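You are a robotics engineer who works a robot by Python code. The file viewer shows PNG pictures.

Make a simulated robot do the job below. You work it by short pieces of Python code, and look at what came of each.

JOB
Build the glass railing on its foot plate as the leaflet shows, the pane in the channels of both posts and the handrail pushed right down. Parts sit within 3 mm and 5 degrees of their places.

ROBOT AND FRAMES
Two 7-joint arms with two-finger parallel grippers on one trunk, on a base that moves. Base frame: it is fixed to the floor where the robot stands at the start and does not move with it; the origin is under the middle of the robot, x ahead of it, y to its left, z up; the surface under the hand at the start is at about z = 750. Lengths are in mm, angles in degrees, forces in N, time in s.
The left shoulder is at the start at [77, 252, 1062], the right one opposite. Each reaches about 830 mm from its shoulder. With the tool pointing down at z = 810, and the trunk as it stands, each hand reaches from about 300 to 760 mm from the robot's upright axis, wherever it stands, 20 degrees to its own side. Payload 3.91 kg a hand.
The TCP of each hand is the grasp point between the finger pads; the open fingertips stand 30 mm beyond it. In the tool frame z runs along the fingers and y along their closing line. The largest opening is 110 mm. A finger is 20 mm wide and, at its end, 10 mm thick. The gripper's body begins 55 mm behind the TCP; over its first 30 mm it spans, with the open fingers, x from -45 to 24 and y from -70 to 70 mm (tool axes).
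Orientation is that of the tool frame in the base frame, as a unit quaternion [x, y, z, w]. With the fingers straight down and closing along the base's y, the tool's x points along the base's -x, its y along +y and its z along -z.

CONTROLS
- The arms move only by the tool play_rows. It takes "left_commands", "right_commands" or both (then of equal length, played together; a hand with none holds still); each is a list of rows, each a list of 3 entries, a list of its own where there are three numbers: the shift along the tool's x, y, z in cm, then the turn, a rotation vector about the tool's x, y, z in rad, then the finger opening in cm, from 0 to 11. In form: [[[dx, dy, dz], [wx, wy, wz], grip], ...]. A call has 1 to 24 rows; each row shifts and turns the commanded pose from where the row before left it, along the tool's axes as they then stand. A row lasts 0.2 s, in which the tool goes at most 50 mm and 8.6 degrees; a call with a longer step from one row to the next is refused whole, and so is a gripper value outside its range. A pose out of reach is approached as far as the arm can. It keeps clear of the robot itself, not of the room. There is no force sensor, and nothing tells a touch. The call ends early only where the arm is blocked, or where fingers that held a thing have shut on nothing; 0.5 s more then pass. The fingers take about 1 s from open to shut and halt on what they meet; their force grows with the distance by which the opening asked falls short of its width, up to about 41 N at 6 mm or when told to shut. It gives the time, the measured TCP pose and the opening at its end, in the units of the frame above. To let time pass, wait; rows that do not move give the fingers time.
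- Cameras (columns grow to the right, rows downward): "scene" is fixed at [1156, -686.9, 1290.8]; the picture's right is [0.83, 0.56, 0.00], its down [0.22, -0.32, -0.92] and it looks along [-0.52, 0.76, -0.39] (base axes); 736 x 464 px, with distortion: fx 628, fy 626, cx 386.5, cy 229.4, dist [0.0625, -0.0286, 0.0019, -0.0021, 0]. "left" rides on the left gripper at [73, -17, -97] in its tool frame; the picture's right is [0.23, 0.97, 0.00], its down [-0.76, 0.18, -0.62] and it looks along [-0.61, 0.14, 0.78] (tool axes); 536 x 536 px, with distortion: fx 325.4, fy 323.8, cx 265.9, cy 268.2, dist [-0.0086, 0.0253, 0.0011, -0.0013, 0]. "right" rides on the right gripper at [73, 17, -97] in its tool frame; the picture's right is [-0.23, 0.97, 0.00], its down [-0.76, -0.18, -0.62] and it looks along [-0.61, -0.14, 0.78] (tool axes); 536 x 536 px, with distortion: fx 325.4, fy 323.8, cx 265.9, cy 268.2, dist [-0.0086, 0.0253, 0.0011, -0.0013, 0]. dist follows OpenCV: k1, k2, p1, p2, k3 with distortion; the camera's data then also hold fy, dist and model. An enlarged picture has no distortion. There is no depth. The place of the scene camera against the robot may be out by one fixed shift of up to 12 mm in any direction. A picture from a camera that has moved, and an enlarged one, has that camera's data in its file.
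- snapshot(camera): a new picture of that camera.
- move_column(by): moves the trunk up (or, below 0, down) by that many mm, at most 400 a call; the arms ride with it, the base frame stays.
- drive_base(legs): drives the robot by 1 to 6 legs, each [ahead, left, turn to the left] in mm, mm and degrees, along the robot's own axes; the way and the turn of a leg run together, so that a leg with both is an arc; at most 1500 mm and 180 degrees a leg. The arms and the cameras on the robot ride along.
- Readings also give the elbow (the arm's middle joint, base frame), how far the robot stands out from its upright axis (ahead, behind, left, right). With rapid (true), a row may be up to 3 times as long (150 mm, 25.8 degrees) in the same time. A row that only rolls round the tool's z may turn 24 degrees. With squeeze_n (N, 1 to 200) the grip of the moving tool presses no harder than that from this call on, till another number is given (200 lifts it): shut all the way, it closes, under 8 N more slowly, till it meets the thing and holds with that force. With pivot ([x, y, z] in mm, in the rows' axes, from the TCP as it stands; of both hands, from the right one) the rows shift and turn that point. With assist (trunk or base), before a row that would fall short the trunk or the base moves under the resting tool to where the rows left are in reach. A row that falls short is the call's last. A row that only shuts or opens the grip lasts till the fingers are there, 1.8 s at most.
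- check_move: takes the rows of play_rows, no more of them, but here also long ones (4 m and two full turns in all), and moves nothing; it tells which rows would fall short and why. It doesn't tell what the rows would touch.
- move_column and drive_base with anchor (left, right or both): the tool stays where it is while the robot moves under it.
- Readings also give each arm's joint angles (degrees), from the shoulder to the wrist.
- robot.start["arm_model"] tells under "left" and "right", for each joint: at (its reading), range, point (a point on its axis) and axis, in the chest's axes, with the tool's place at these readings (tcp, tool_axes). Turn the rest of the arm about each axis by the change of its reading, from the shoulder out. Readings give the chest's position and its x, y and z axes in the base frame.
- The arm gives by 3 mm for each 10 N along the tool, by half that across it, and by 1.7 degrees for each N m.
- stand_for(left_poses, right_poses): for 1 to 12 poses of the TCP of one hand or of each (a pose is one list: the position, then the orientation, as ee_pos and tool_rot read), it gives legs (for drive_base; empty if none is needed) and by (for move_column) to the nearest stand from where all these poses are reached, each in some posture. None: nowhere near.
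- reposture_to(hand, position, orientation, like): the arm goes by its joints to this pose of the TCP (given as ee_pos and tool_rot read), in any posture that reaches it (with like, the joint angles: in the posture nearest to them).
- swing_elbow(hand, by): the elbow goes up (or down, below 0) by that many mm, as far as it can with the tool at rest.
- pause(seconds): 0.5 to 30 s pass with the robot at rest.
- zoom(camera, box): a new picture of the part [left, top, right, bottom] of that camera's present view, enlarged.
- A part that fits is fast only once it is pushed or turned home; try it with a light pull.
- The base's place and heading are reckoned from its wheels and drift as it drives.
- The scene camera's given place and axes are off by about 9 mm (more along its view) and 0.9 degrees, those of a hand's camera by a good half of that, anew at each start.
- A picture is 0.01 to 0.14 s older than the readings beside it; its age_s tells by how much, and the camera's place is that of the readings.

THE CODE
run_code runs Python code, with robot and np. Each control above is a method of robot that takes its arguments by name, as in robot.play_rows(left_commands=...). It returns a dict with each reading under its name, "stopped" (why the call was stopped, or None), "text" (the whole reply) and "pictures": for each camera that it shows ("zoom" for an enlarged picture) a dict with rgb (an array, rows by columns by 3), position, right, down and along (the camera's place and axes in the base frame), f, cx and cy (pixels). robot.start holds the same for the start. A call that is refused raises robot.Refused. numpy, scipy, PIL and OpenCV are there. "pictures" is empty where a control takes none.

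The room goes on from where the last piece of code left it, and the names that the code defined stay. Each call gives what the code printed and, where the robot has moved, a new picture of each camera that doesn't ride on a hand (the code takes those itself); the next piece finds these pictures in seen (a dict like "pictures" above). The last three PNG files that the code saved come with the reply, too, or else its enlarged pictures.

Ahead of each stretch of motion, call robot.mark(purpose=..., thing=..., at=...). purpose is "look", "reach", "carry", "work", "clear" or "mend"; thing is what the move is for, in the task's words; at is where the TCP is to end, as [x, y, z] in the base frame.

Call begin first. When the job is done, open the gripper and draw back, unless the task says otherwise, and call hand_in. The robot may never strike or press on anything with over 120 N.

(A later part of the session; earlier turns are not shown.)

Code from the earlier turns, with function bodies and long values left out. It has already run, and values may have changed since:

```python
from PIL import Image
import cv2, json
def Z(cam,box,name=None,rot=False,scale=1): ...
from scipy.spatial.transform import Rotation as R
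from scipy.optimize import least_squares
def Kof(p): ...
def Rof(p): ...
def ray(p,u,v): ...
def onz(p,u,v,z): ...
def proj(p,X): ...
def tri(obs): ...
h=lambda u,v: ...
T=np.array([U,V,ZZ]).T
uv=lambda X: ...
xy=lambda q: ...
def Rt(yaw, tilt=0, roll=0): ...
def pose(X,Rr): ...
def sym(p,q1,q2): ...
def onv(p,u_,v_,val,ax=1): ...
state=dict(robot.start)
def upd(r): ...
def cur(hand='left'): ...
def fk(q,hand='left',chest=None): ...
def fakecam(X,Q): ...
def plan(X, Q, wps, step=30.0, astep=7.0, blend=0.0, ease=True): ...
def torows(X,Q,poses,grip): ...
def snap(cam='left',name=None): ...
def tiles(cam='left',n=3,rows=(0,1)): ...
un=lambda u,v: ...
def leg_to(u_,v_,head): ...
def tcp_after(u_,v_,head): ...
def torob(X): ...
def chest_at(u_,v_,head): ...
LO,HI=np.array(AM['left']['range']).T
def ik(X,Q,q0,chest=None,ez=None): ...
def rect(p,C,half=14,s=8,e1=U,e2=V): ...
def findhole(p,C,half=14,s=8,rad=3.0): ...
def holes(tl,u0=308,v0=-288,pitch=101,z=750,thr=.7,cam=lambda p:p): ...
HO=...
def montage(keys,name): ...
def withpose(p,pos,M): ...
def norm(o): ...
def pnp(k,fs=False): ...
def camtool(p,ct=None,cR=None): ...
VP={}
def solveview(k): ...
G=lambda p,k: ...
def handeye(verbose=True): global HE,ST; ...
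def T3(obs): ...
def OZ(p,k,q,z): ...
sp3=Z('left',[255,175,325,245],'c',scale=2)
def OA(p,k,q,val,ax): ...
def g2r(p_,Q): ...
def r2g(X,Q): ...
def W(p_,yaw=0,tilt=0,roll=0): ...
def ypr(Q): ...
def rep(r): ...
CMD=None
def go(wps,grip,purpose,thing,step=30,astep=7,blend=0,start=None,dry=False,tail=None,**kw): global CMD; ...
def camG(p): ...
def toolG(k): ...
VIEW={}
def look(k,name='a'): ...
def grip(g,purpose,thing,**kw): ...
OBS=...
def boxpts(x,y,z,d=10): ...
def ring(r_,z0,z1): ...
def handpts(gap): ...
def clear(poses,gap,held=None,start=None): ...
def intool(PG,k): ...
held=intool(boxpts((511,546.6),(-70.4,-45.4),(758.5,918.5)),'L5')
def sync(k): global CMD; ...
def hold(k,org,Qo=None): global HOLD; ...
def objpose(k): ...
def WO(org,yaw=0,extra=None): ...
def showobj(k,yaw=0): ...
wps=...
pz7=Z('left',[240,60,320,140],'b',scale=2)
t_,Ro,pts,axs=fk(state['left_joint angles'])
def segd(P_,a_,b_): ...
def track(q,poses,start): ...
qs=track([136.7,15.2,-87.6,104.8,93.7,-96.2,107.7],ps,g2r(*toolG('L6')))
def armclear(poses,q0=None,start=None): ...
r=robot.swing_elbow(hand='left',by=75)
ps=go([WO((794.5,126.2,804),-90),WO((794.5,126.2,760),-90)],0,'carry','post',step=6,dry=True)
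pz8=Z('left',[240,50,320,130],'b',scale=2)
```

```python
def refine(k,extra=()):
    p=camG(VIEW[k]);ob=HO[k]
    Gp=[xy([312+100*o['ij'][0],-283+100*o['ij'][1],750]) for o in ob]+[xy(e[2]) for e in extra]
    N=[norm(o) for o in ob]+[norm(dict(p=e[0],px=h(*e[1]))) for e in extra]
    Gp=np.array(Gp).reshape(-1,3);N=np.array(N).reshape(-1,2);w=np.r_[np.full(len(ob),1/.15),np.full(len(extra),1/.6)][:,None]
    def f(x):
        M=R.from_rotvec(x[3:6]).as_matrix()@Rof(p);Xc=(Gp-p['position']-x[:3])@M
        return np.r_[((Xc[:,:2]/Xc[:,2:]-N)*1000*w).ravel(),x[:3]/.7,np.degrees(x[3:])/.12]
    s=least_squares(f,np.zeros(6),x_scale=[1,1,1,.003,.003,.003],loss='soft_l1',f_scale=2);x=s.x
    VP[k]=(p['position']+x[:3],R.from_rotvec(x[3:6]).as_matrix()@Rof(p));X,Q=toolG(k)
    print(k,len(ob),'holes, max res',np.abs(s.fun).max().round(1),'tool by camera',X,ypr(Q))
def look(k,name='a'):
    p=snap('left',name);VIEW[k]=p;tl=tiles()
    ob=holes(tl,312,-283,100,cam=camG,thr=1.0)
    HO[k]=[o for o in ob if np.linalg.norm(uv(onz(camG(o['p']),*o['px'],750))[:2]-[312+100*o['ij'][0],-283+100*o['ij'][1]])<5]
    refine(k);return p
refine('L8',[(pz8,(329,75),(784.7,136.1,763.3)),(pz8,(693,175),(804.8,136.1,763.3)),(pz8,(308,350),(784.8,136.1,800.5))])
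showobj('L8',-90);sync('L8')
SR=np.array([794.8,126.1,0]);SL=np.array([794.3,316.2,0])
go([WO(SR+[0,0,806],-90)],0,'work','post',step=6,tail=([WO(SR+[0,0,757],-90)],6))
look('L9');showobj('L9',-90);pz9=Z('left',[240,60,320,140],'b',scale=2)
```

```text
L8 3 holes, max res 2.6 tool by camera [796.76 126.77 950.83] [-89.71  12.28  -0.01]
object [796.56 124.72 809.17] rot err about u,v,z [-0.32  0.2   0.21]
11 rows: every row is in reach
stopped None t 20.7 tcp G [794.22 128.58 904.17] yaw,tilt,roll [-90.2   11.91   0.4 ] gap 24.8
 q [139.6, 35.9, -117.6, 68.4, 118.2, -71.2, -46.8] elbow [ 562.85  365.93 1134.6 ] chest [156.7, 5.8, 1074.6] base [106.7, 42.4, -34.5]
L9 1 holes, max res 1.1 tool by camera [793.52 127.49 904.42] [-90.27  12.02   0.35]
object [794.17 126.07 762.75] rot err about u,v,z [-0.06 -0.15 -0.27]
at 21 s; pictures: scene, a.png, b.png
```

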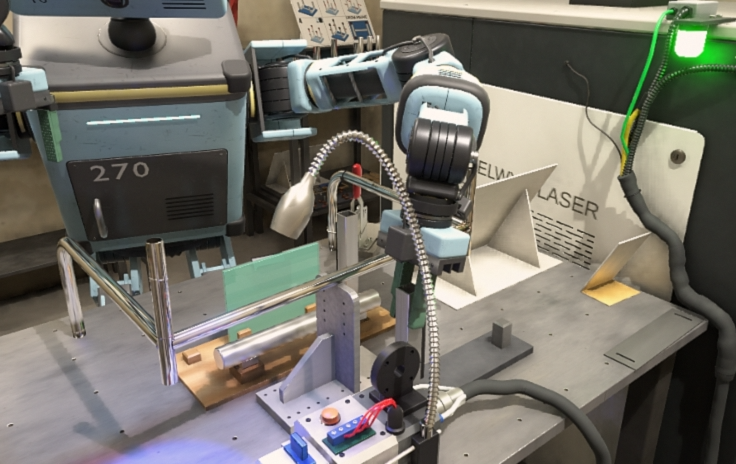

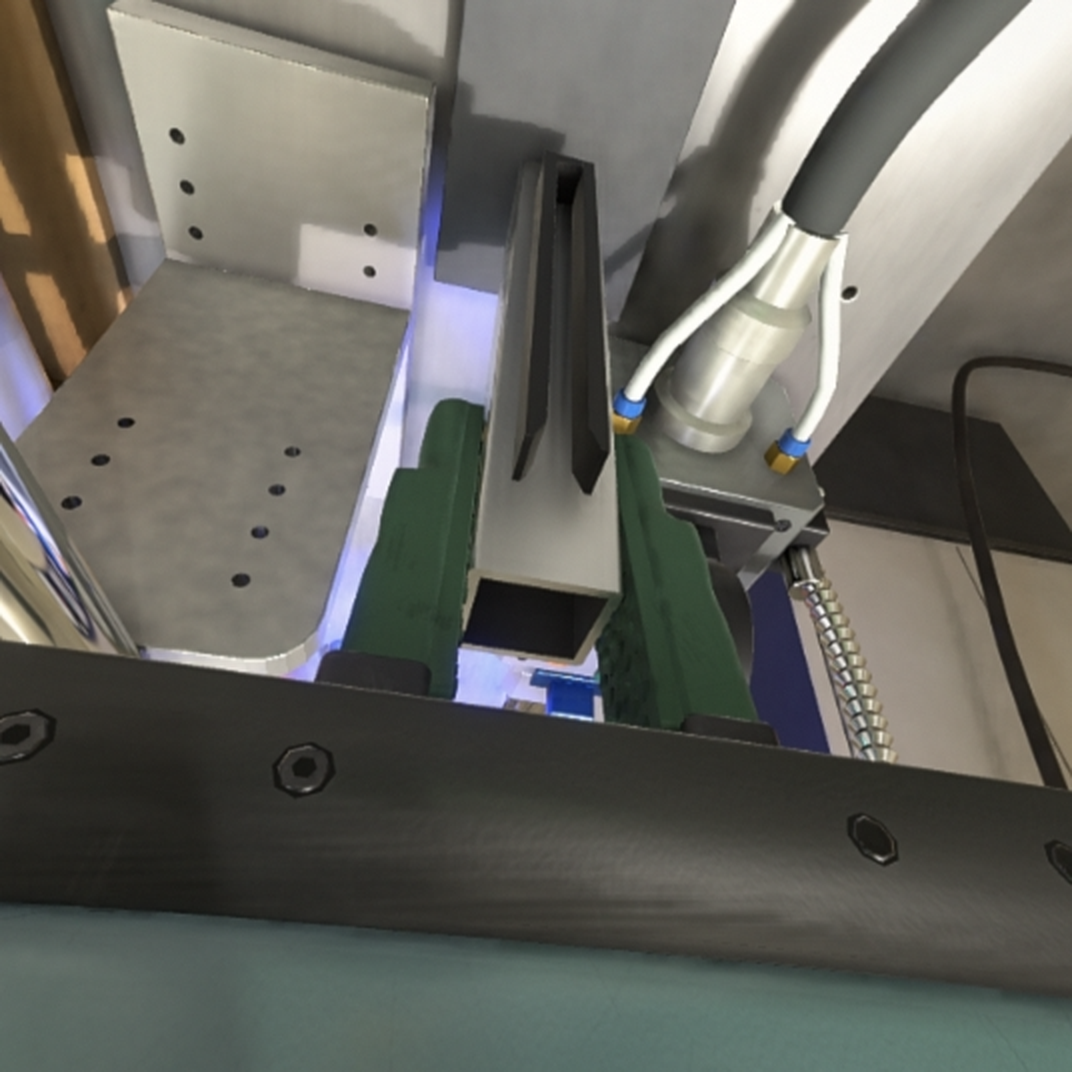

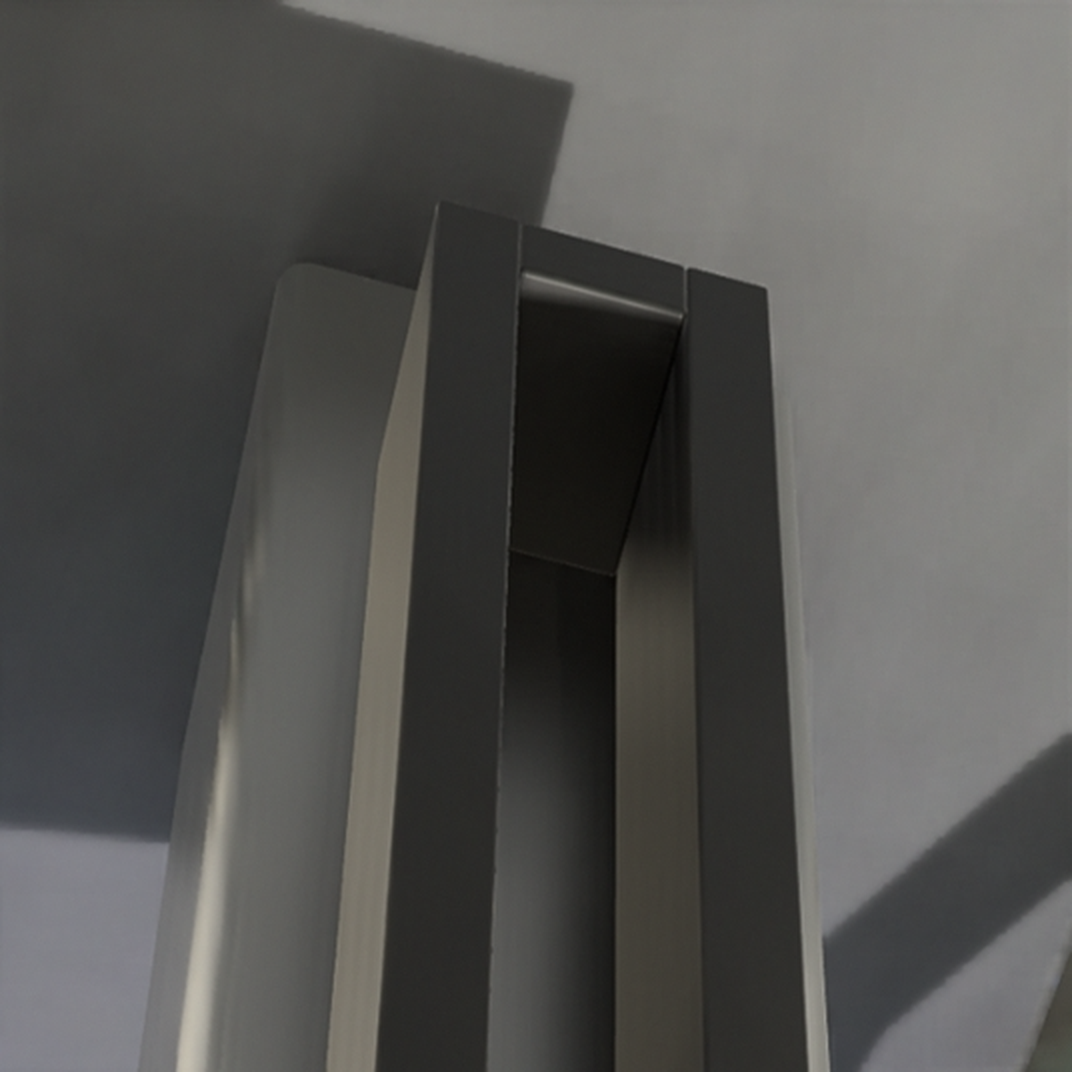

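```python
def nudge(d,g,purpose,thing,n=1,**kw):
    global CMD
    X,Q=CMD;X2=X+ST[0].inv().apply(xy(d));rows=torows(X,Q,[(X+(X2-X)*(i+1)/n,Q) for i in range(n)],g)
    robot.mark(purpose=purpose,thing=thing,at=[float(v) for v in X2])
    r=robot.play_rows(left_commands=rows,**kw);rep(r);CMD=(X2,Q)
    if r['stopped']: print(r['text'])
s0=Z('scene',[380,270,440,350])
nudge([0,0,3],0,'work','post')
s1=Z('scene',[380,270,440,350])
look('L10',None);showobj('L10',-90)
Image.fromarray(np.hstack([s0['rgb'],s1['rgb']])).save('a.png')
```

```text
stopped None t 21.8 tcp G [794.26 128.8  904.27] yaw,tilt,roll [-90.2   11.91   0.4 ] gap 24.8
 q [139.6, 36.0, -117.6, 68.5, 118.2, -71.2, -46.7] elbow [ 561.93  364.82 1134.8 ] chest [157.0, 5.7, 1074.5] base [106.8, 42.4, -34.5]
L10 1 holes, max res 1.2 tool by camera [793.7  127.65 904.6 ] [-90.27  12.03   0.36]
object [794.39 126.21 762.93] rot err about u,v,z [-0.07 -0.17 -0.27]
at 22 s; pictures: scene, a.png
```

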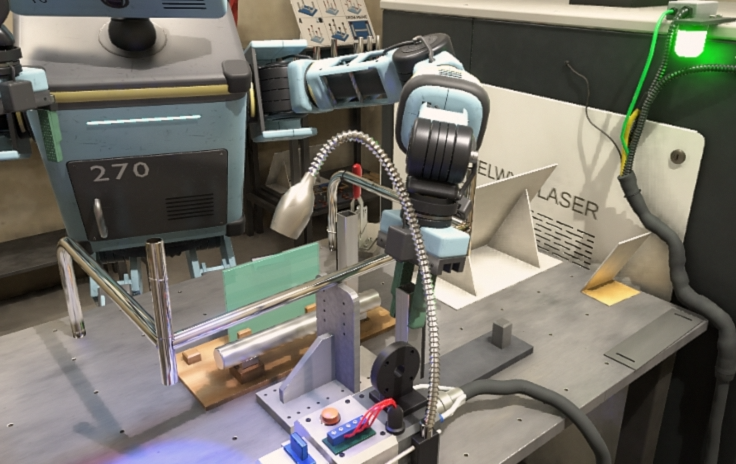

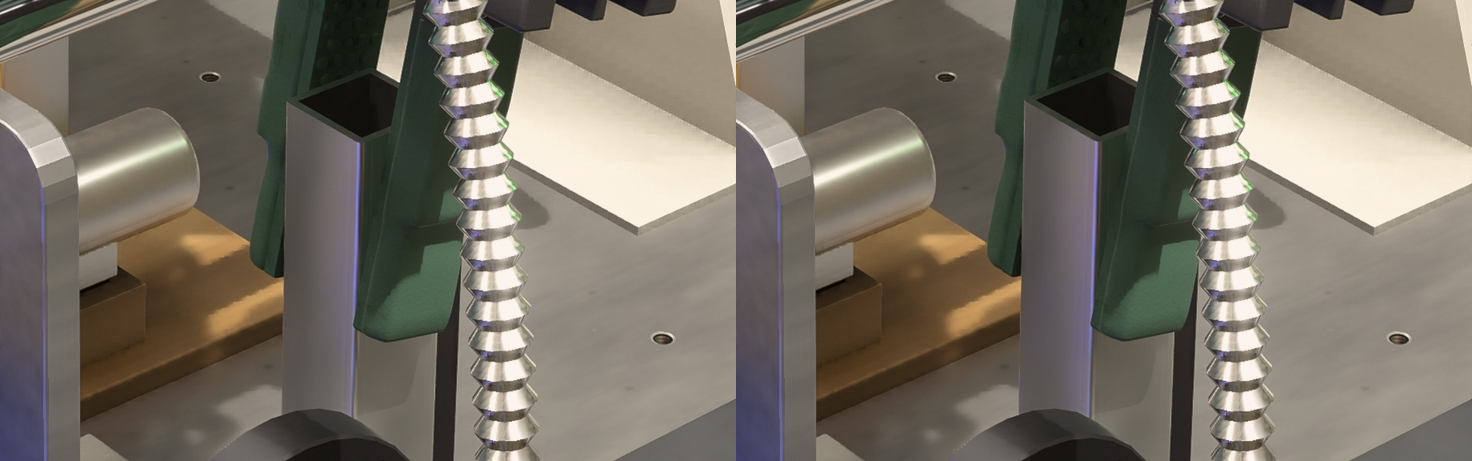

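```python
nudge([0,0,5.5],0,'work','post')
s2=Z('scene',[380,270,440,350])
look('L11',None);showobj('L11',-90)
Image.fromarray(np.hstack([s1['rgb'],s2['rgb']])).save('a.png')
print(onv(G(s1,'S'),1024-736,101,113.6),onv(G(s1,'S'),1099-736,142,113.6))
pz11=Z('left',[200,50,330,180],'b',scale=2)
```

```text
stopped None t 23.1 tcp G [794.11 128.23 907.67] yaw,tilt,roll [-90.29  11.92   0.41] gap 24.8
 q [139.9, 36.2, -117.3, 68.9, 117.9, -71.5, -46.5] elbow [ 556.94  366.16 1137.8 ] chest [156.6, 5.4, 1073.9] base [106.8, 42.4, -34.4]
L11 1 holes, max res 1.3 tool by camera [793.03 127.69 907.48] [-90.33  11.96   0.3 ]
object [793.56 126.42 765.82] rot err about u,v,z [-0.   -0.1  -0.35]
[782.58 113.6  923.09] [806.83 113.6  923.52]
at 23 s; pictures: scene, a.png, b.png
```

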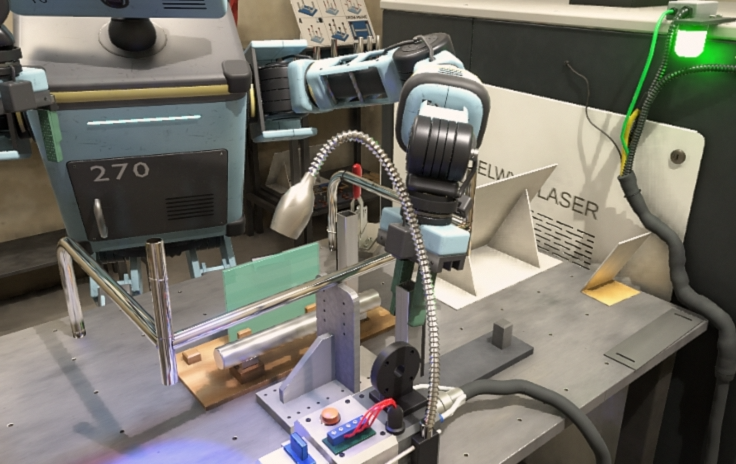

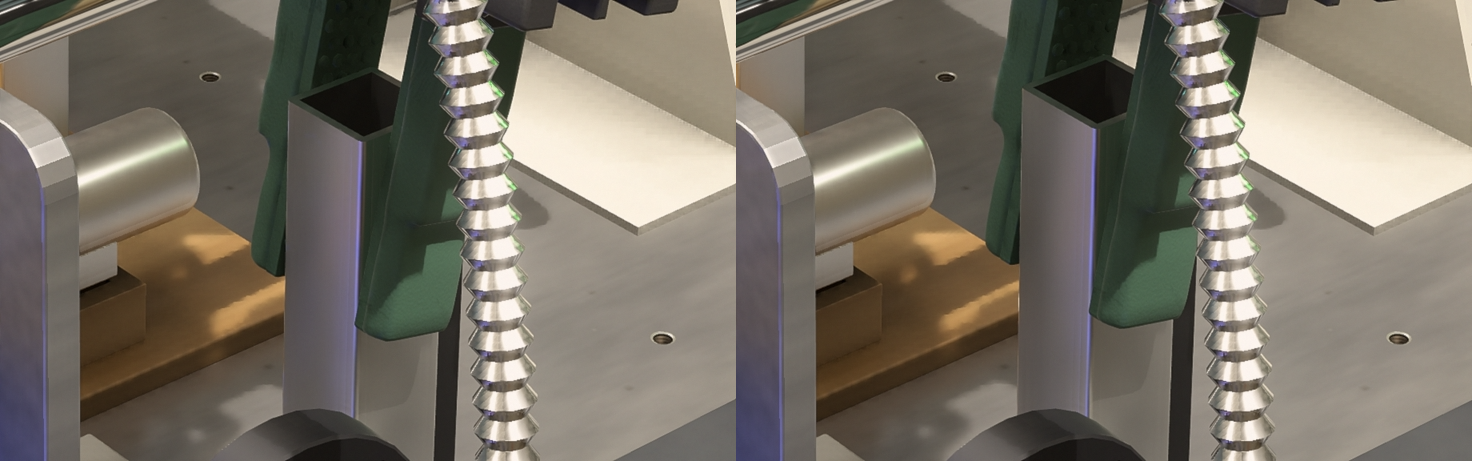

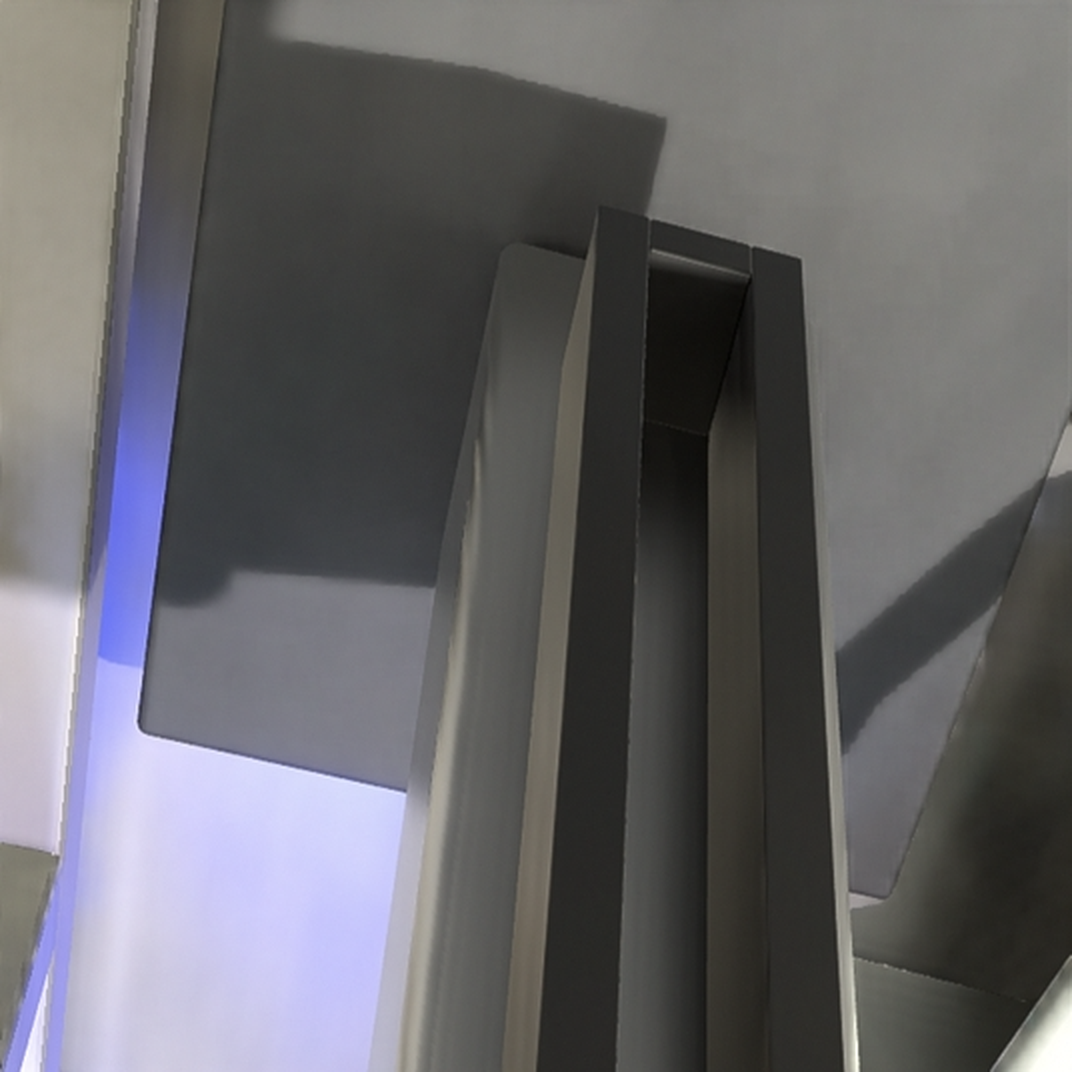

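```python
print('plate top',T3([(pz8,'L8',(329,75)),(sp3,'L3',(654,342))]))
sync('L11')
go([WO(SR+[0,0,805],-90)],0,'work','post',step=14,tail=([WO(SR+[0,0,749],-90)],7))
look('L12',None);showobj('L12',-90);s3=Z('scene',[380,270,440,350])
Image.fromarray(np.hstack([s0['rgb'],s3['rgb']])).save('a.png')
pz12=Z('left',[240,60,320,140],'b',scale=2)
```

```text
plate top (array([784.28, 136.1 , 763.03]), [0.2, 0.2])
13 rows: every row is in reach
stopped None t 25.8 tcp G [794.46 127.4  903.97] yaw,tilt,roll [-89.83  11.64  -0.01] gap 24.8
 q [139.1, 35.5, -117.1, 67.4, 117.9, -71.9, -46.5] elbow [ 560.63  363.91 1135.5 ] chest [156.2, 6.8, 1074.2] base [106.8, 42.4, -34.4]
L12 1 holes, max res 0.4 tool by camera [794.73 127.08 904.29] [-89.85  11.69   0.03]
object [794.63 126.49 762.62] rot err about u,v,z [0.27 0.15 0.09]
at 26 s; pictures: scene, a.png, b.png
```

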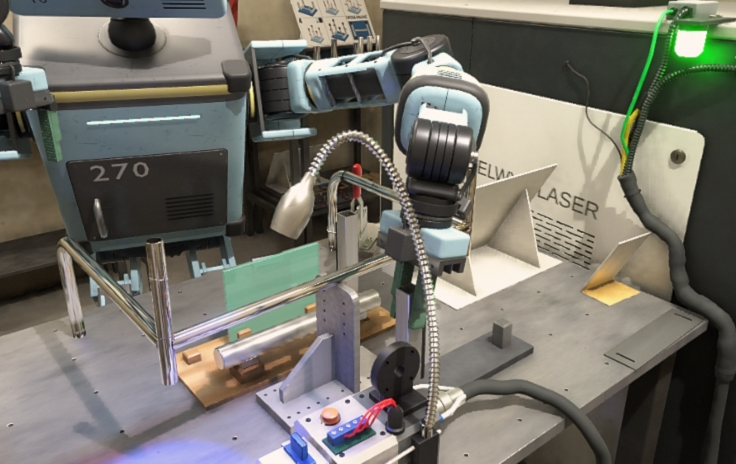

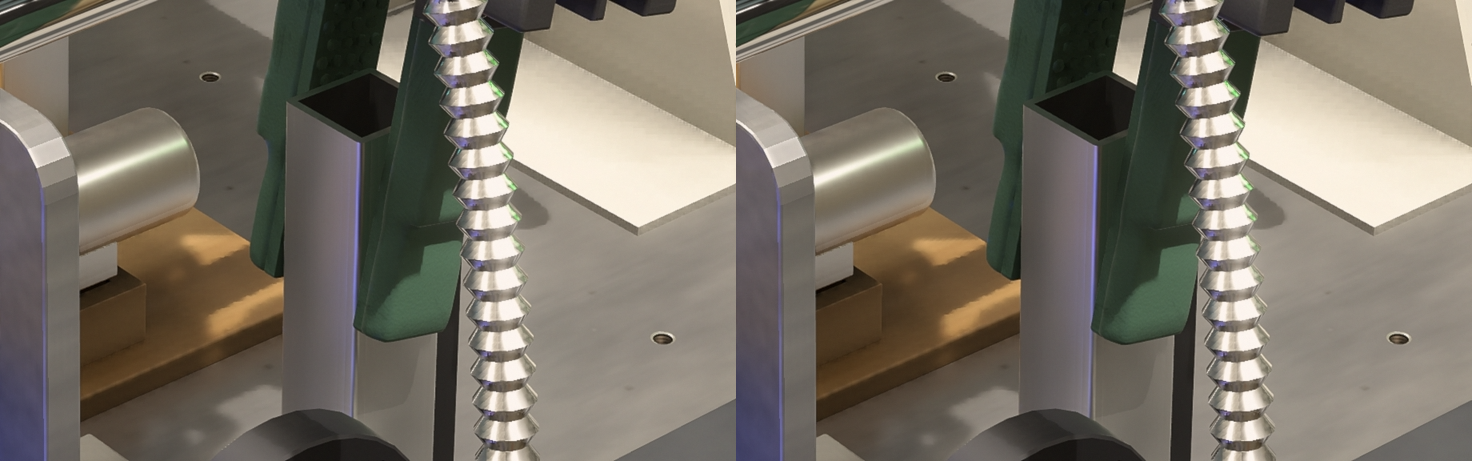

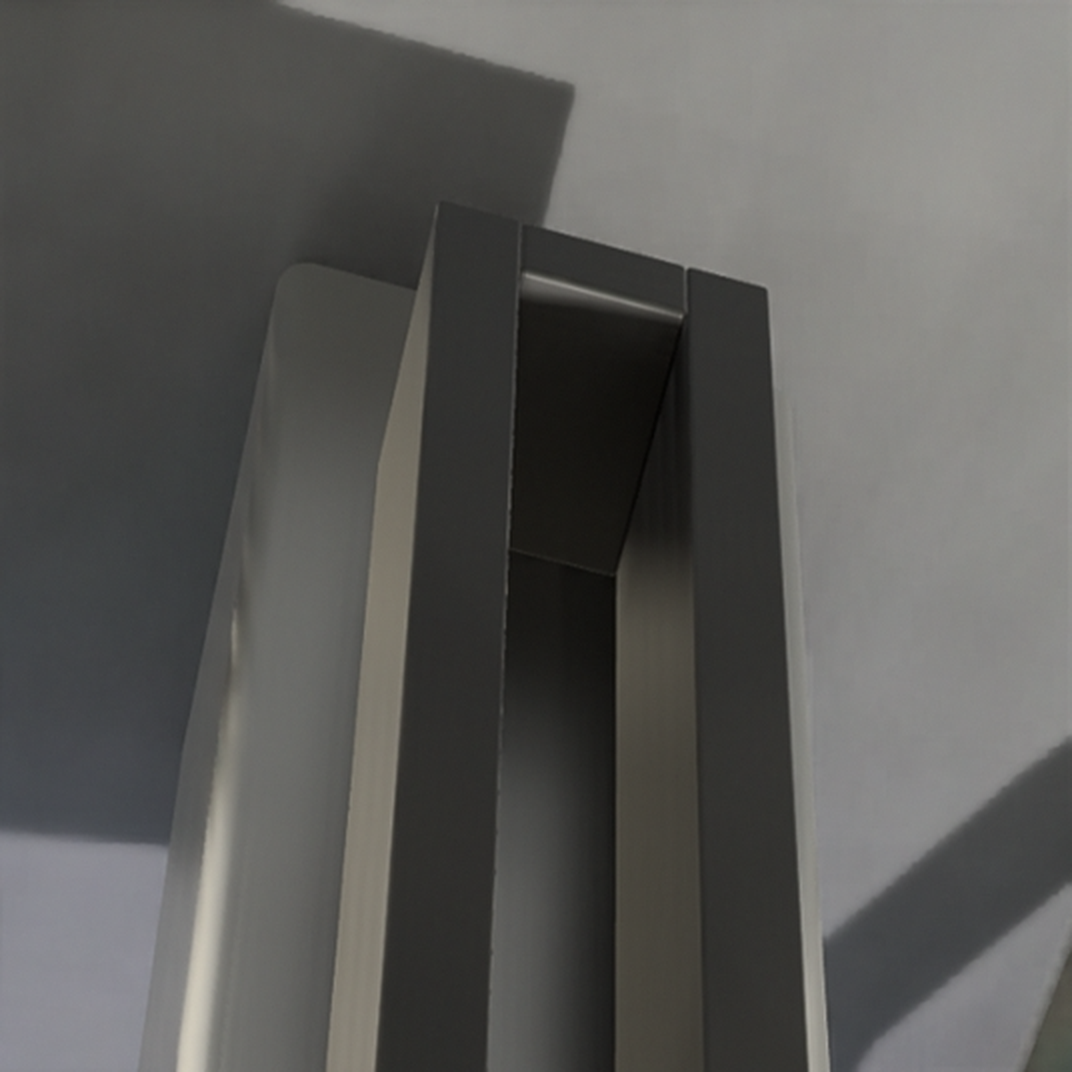

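```python
nudge([0,0,16],0,'work','post',n=3)
look('L13',None);showobj('L13',-90);s4=Z('scene',[380,270,440,350])
Image.fromarray(np.hstack([s3['rgb'],s4['rgb']])).save('a.png')
```

```text
stopped None t 26.8 tcp G [795.29 128.47 908.27] yaw,tilt,roll [-89.7   11.85   0.25] gap 24.8
 q [139.4, 36.0, -116.5, 68.0, 117.6, -72.3, -46.2] elbow [ 558.71  367.93 1134.  ] chest [157.8, 5.9, 1073.7] base [106.8, 42.4, -34.5]
L13 1 holes, max res 1.2 tool by camera [794.32 127.8  908.2 ] [-89.75  11.91   0.16]
object [794.53 126.66 766.54] rot err about u,v,z [0.05 0.03 0.21]
at 27 s; pictures: scene, a.png
```

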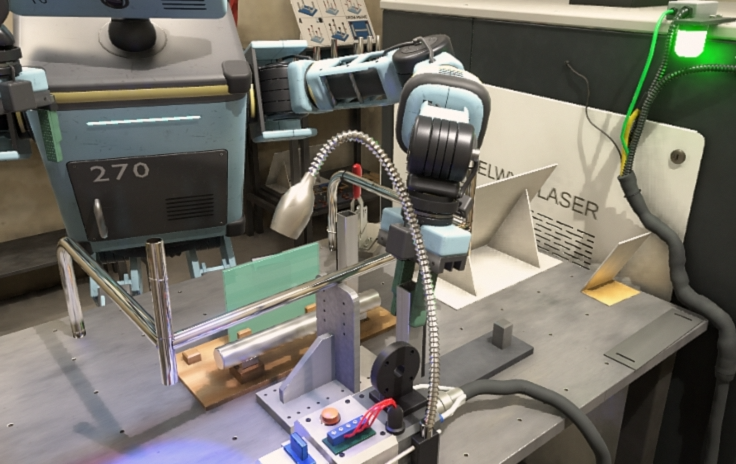

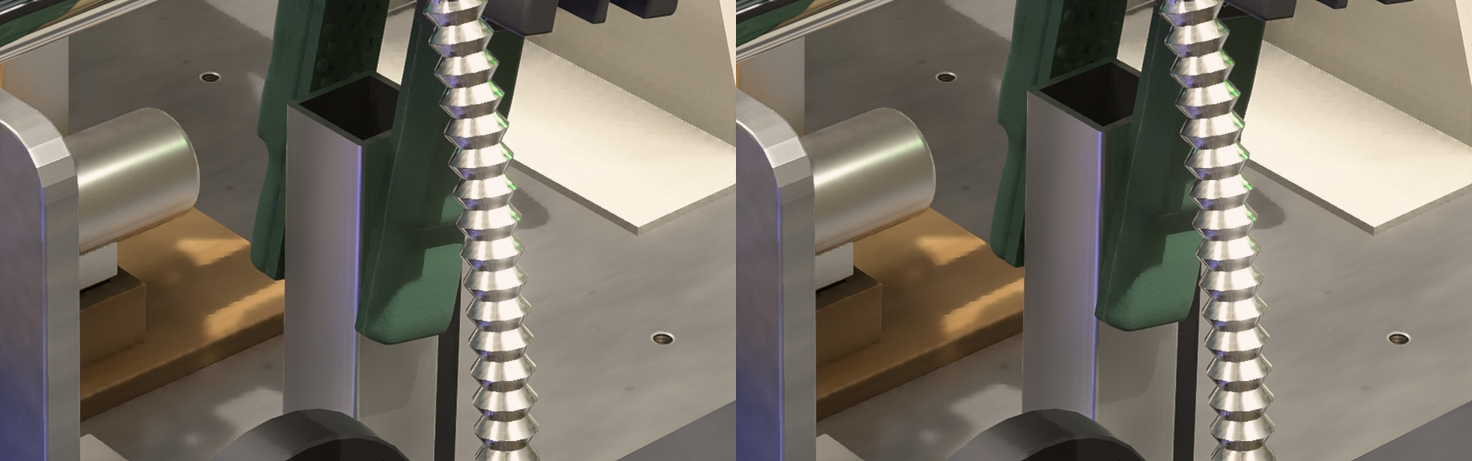

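```python
nudge([0,0,-6],0,'work','post',n=2)
grip(4.5,'clear','post')
look('L14',None);Xg,Qg=sync('L14')
s5=Z('scene',[380,270,440,350]);Image.fromarray(np.hstack([s1['rgb'],s5['rgb']])).save('a.png')
OBS['postR']=[((794.8,126.1,763),(794.8,126.1,910),14)];OBS['postL']=[((534,222,760),(534,222,905),14)]
for tl in (0,6,12):
    print('tilt',tl)
    wps=[g2r(Xg+[0,4,85],Qg),W((670,185,1003),-45,9),W((534,222.2,990),0,tl),W((534,222.2,903),0,tl)]
    ps=go(wps,4.5,'reach','post',step=34,blend=16,dry=True);clear(ps,45);q1=armclear(ps)
    o_=OBS.pop('postL')
    X_,Q_=r2g(*ps[-1]);hp=Q_.inv().apply((boxpts((511,546.6),(209.7,234.7),(758.5,918.5))-X_)@T.T)
    w2=[W((534,222.2,1010),0,tl),W((570,225,1085),12,tl),W((660,232,1106),48,tl),W((760,250,1104),82,tl),W((805,290,1075),90,tl),W((800,316,1000),90,tl),W((794.3,316.2,957),90,tl),W((794.3,316.2,905),90,tl)]
    p2=plan(*ps[-1],w2,34,7,16);clear(p2,25,hp,start=ps[-1]);armclear(p2,q1,ps[-1]);OBS['postL']=o_
```

```text
stopped None t 27.4 tcp G [795.06 128.92 904.97] yaw,tilt,roll [-89.86  11.85   0.27] gap 24.8
 q [139.1, 36.0, -116.4, 68.0, 117.4, -72.0, -46.2] elbow [ 559.31  362.38 1132.1 ] chest [157.6, 6.0, 1073.9] base [106.8, 42.4, -34.4]
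stopped None t 28.2 tcp G [796.38 128.68 902.57] yaw,tilt,roll [-89.68  11.87   0.09] gap 44.4
 q [138.8, 35.9, -116.3, 67.7, 117.4, -72.0, -46.4] elbow [ 559.76  365.43 1133.1 ] chest [157.7, 6.0, 1073.8] base [106.8, 42.4, -34.4]
L14 1 holes, max res 1.0 tool by camera [795.69 127.67 902.79] [-89.75  11.97   0.04]
tilt 0
20 rows: every row is in reach
{'cross': (24, 0), 'tubeL': (38, 19), 'stubL': (69, 10), 'goose': (46, 1), 'fix': (35, 0), 'ring': (38, 0), 'pane': (24, 19), 'postL': (9, 19), 'postR': (8, 1)}
arm {'stubL': (55, 0), 'goose': (54, 0), 'lamp': (78, 0), 'wall': (72, 17)} end q [ 162.   64. -128.  135.  100.  -78.   83.] elbow [ 465.  518. 1154.] limit margin [ 0. 59. 19.  9. 44. 28. 89.]
{'cross': (25, 13), 'tubeL': (33, 23), 'stubL': (11, 22), 'pane': (35, 0), 'rail': (48, 0)}
arm {'stubL': (34, 23), 'wall': (72, 1)} end q [ 147.   52. -126.   72.  109.  -80.  122.] elbow [ 520.  455. 1140.] limit margin [ 0. 64. 20.  9. 43. 13. 50.]
tilt 6
19 rows: every row is in reach
{'cross': (24, 0), 'tubeL': (36, 18), 'stubL': (68, 9), 'goose': (46, 1), 'fix': (35, 0), 'ring': (38, 0), 'pane': (23, 18), 'postR': (8, 1), 'postL': (8, 17)}
arm {'stubL': (56, 0), 'goose': (54, 0), 'lamp': (78, 0), 'wall': (68, 16)} end q [ 161.   65. -127.  139.   94.  -78.   87.] elbow [ 463.  522. 1150.] limit margin [ 0. 59. 20.  5. 44. 29. 85.]
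{'cross': (25, 13), 'tubeL': (34, 23), 'stubL': (11, 22), 'pane': (35, 0), 'rail': (48, 0)}
arm {'stubL': (30, 23), 'wall': (68, 1)} end q [ 146.   50. -124.   72.  104.  -83.  125.] elbow [ 526.  445. 1140.] limit margin [ 0. 63. 22.  5. 48. 11. 47.]
tilt 12
19 rows: every row is in reach
{'cross': (24, 0), 'tubeL': (34, 18), 'stubL': (68, 9), 'goose': (46, 1), 'fix': (35, 0), 'ring': (38, 0), 'pane': (23, 18), 'postR': (8, 1), 'postL': (8, 17)}
arm {'stubL': (56, 0), 'goose': (54, 0), 'lamp': (78, 0), 'wall': (65, 16)} end q [ 161.   66. -126.  143.   87.  -79.   92.] elbow [ 461.  524. 1147.] limit margin [ 0. 59. 20.  1. 44. 29. 80.]
{'cross': (25, 13), 'tubeL': (35, 23), 'stubL': (11, 22), 'pane': (35, 0), 'rail': (48, 0)}
arm {'stubL': (26, 23), 'wall': (65, 2)} end q [ 145.   48. -123.   72.  100.  -87.  128.] elbow [ 532.  435. 1139.] limit margin [ 0. 61. 23.  1. 53.  9. 44.]
at 28 s; pictures: scene, a.png
```

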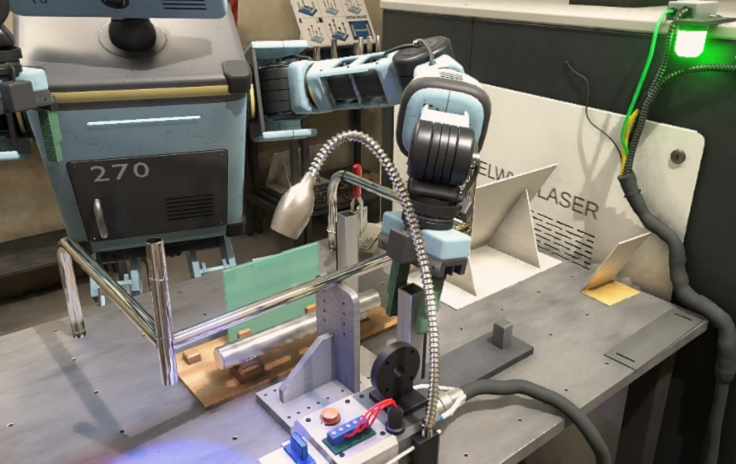

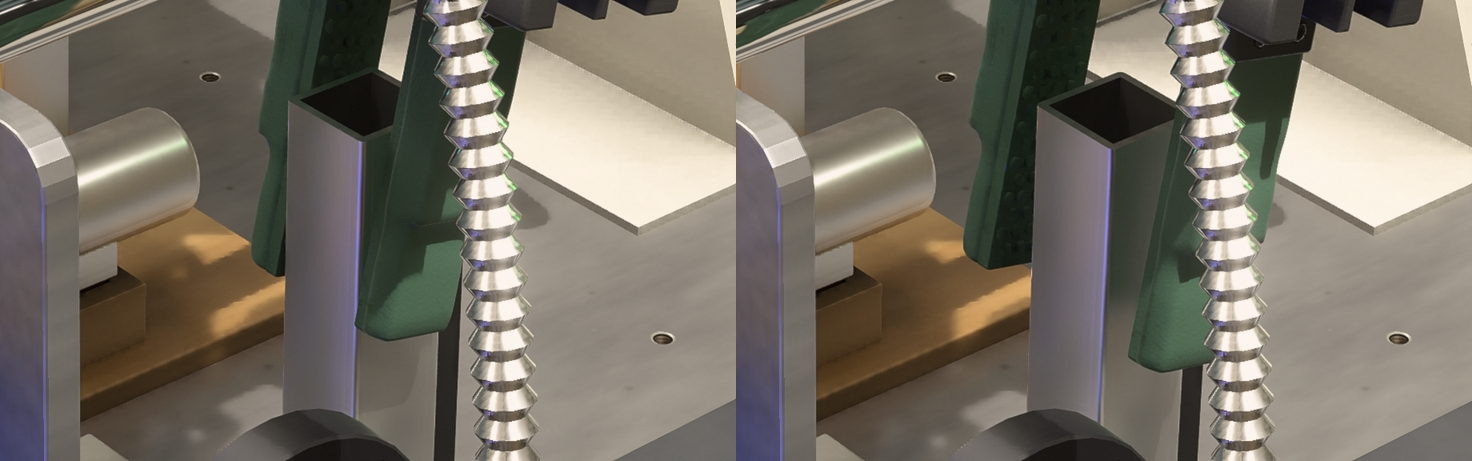

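```python
pt14=Z('left',[210,240,330,360],'b',scale=2)
gz=Z('scene',[370,190,500,290]);im=cv2.resize(gz['rgb'],None,fx=2,fy=2,interpolation=cv2.INTER_CUBIC)
def drawbox(im,p,Pw,col=(255,0,0)):
    q=(proj(p,Pw)*2+.5).round().astype(int)
    for i in range(8):
        for b_ in (1,2,4):
            if not i&b_: cv2.line(im,tuple(map(int,q[i])),tuple(map(int,q[i|b_])),col,1)
cor=lambda x,y,z:np.array([[a_,b_,c_] for a_ in x for b_ in y for c_ in z],float)
drawbox(im,G(gz,'S'),Qg.apply(cor((-24,24),(-70,70),(-105,-55)))+xy(Xg));Image.fromarray(im).save('c.png')
wps=[g2r(Xg+[0,4,85],Qg),W((670,185,1003),-45,6),W((534,222.2,990),0,0),W((534,222.2,904),0,0)]
go(wps,4.5,'reach','post',step=34,blend=16)
look('L15');
```

```text
19 rows: every row is in reach
stopped None t 32.3 tcp G [532.68 225.11 901.37] yaw,tilt,roll [-0.33  0.31  0.28] gap 44.4
 q [140.6, 68.8, -104.0, 136.2, 96.5, -87.7, 84.5] elbow [ 468.77  525.79 1100.1 ] chest [156.9, 6.5, 1071.6] base [106.8, 42.4, -34.4]
L15 3 holes, max res 1.9 tool by camera [531.58 224.98 900.19] [-0.3   0.43  0.26]
at 32 s; pictures: scene, b.png, c.png, a.png
```

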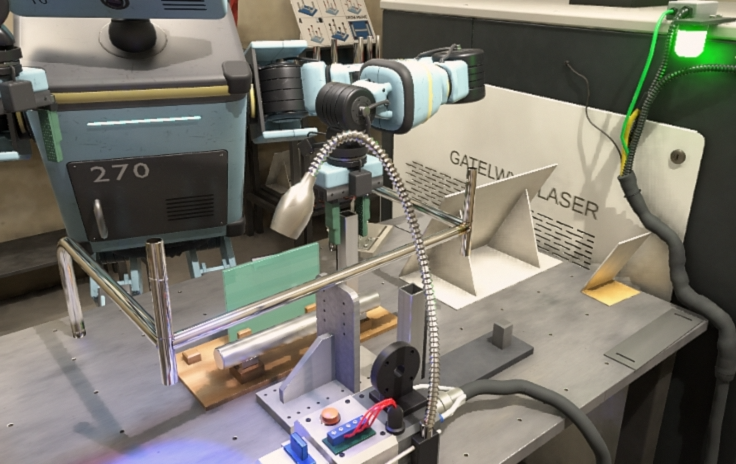

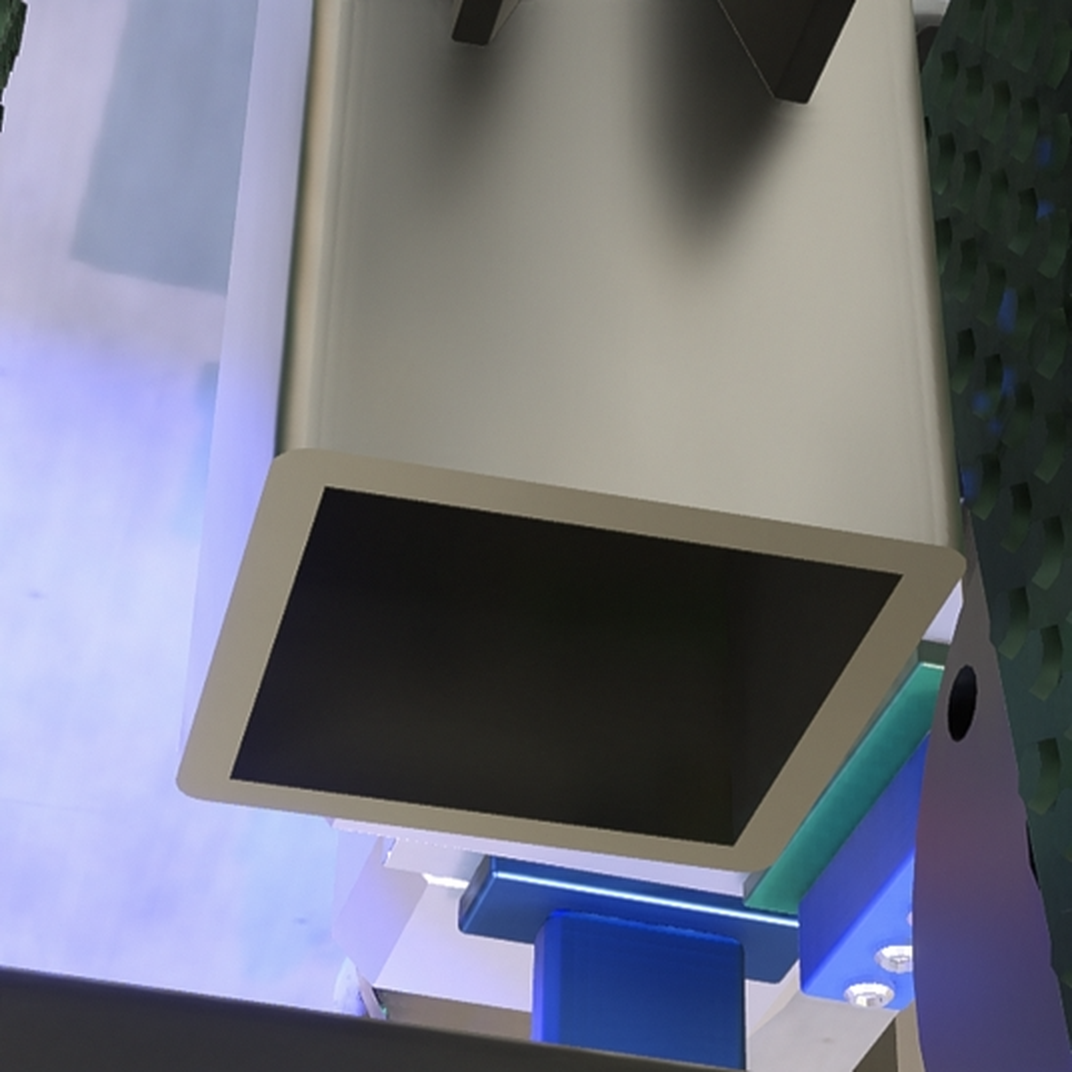

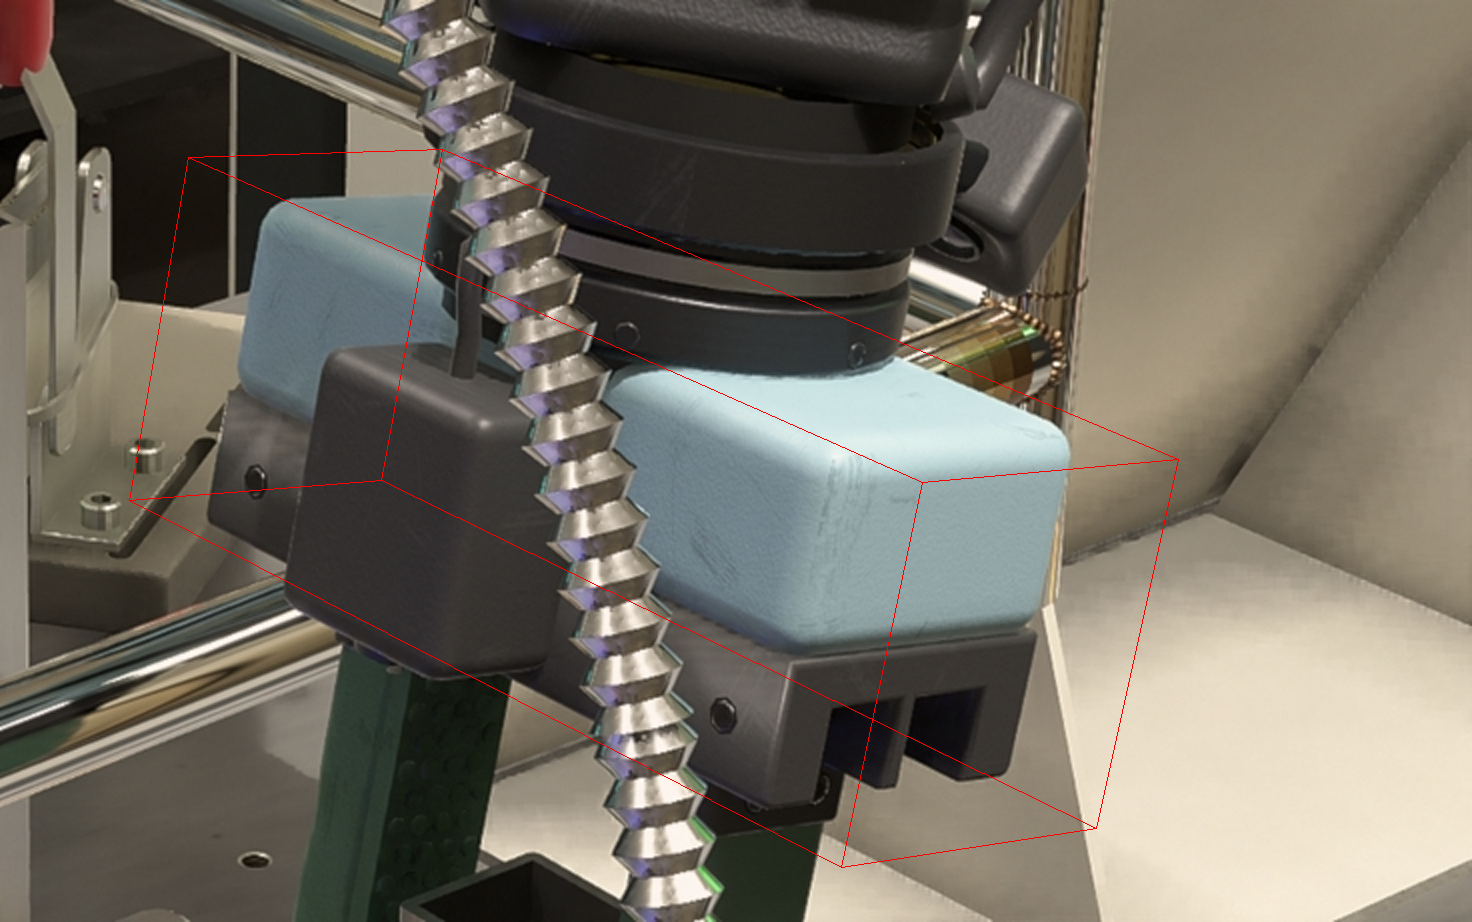

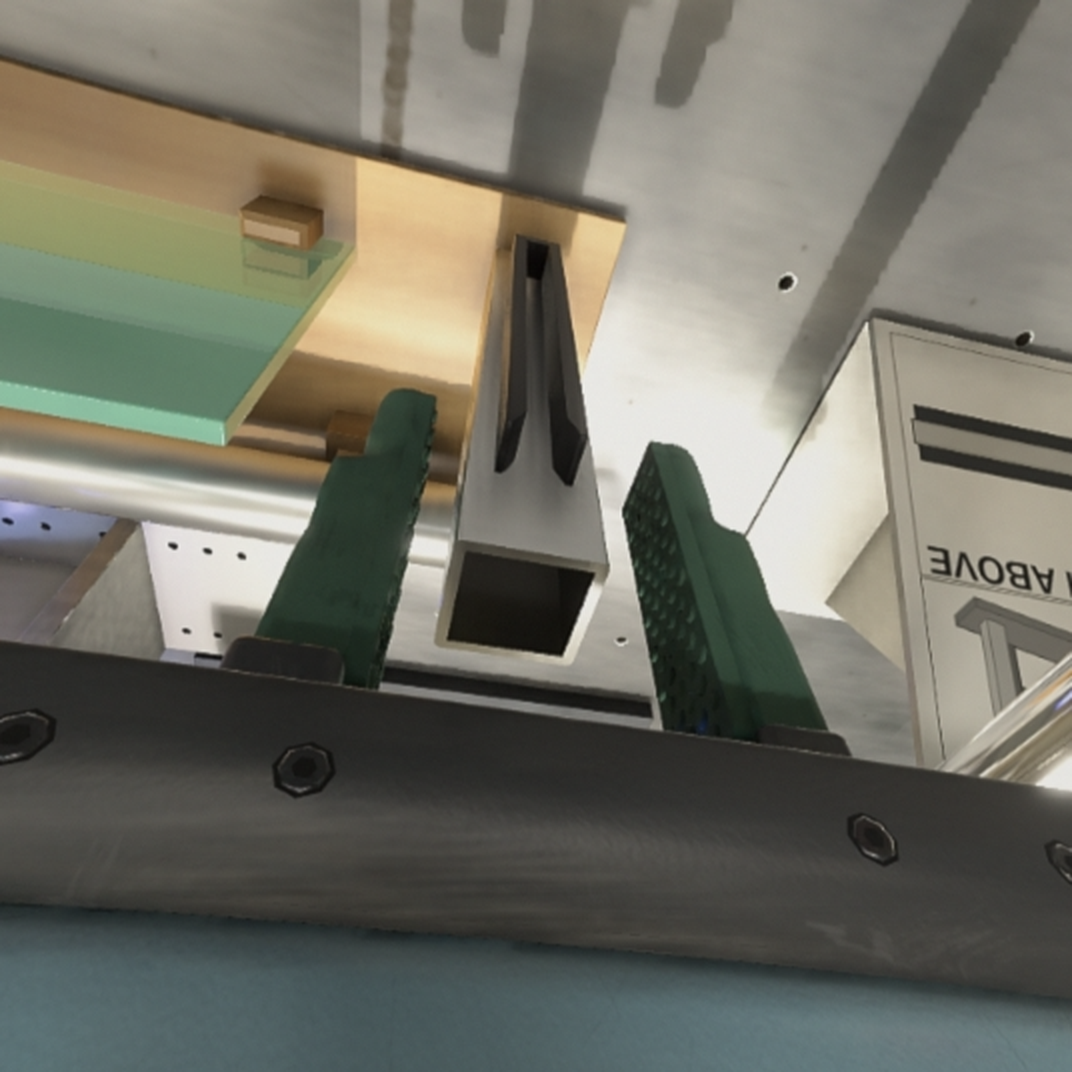

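```python
print('post R top',[OZ(pt14,'L14',q,923.2) for q in [(326,486),(902,575),(733,845),(229,779)]])
def handpts(gap):
    g=gap/2
    return np.vstack([boxpts((-24,24),(-56,56),(-105,-55)),boxpts((-45,-24),(-22,22),(-100,-55)),boxpts((60,95),(-35,0),(-125,-90)),ring(40,-150,-105),ring(62,-232,-150),
      boxpts((-10,10),(g,g+16),(-55,10)),boxpts((-10,10),(-g-16,-g),(-55,10)),boxpts((-10,10),(g,g+10),(10,30)),boxpts((-10,10),(-g-10,-g),(10,30))])
def closeat(tgt,g1,thing,**kw):
    global CMD
    rows=torows(*CMD,[tgt],g1)+[[[0,0,0],[0,0,0],0]]
    robot.mark(purpose='reach',thing=thing,at=[float(v) for v in tgt[0]])
    r=robot.play_rows(left_commands=rows,**kw);rep(r);CMD=tgt
sync('L15');closeat(W((533.8,222.3,901),0,0),3.6,'post')
look('L16',None);Xg,Qg=sync('L16')
pz16=Z('left',[230,100,310,180],'a',scale=2);pt16=Z('left',[210,230,320,340],'b',scale=2)
```

```text
post R top [array([787.65, 136.68, 923.2 ]), array([808.47, 137.17, 923.2 ]), array([808.41, 116.38, 923.2 ]), array([787.58, 115.49, 923.2 ])]
stopped None t 33.0 tcp G [535.68 220.46 902.77] yaw,tilt,roll [ 0.24 -0.15  0.21] gap 24.7
 q [140.5, 68.0, -103.7, 135.0, 97.4, -87.8, 84.6] elbow [ 471.41  523.23 1105.  ] chest [156.8, 6.5, 1071.6] base [106.8, 42.4, -34.4]
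L16 3 holes, max res 1.4 tool by camera [535.26 221.47 902.55] [ 0.31 -0.2   0.21]
at 33 s; pictures: scene, a.png, b.png
```

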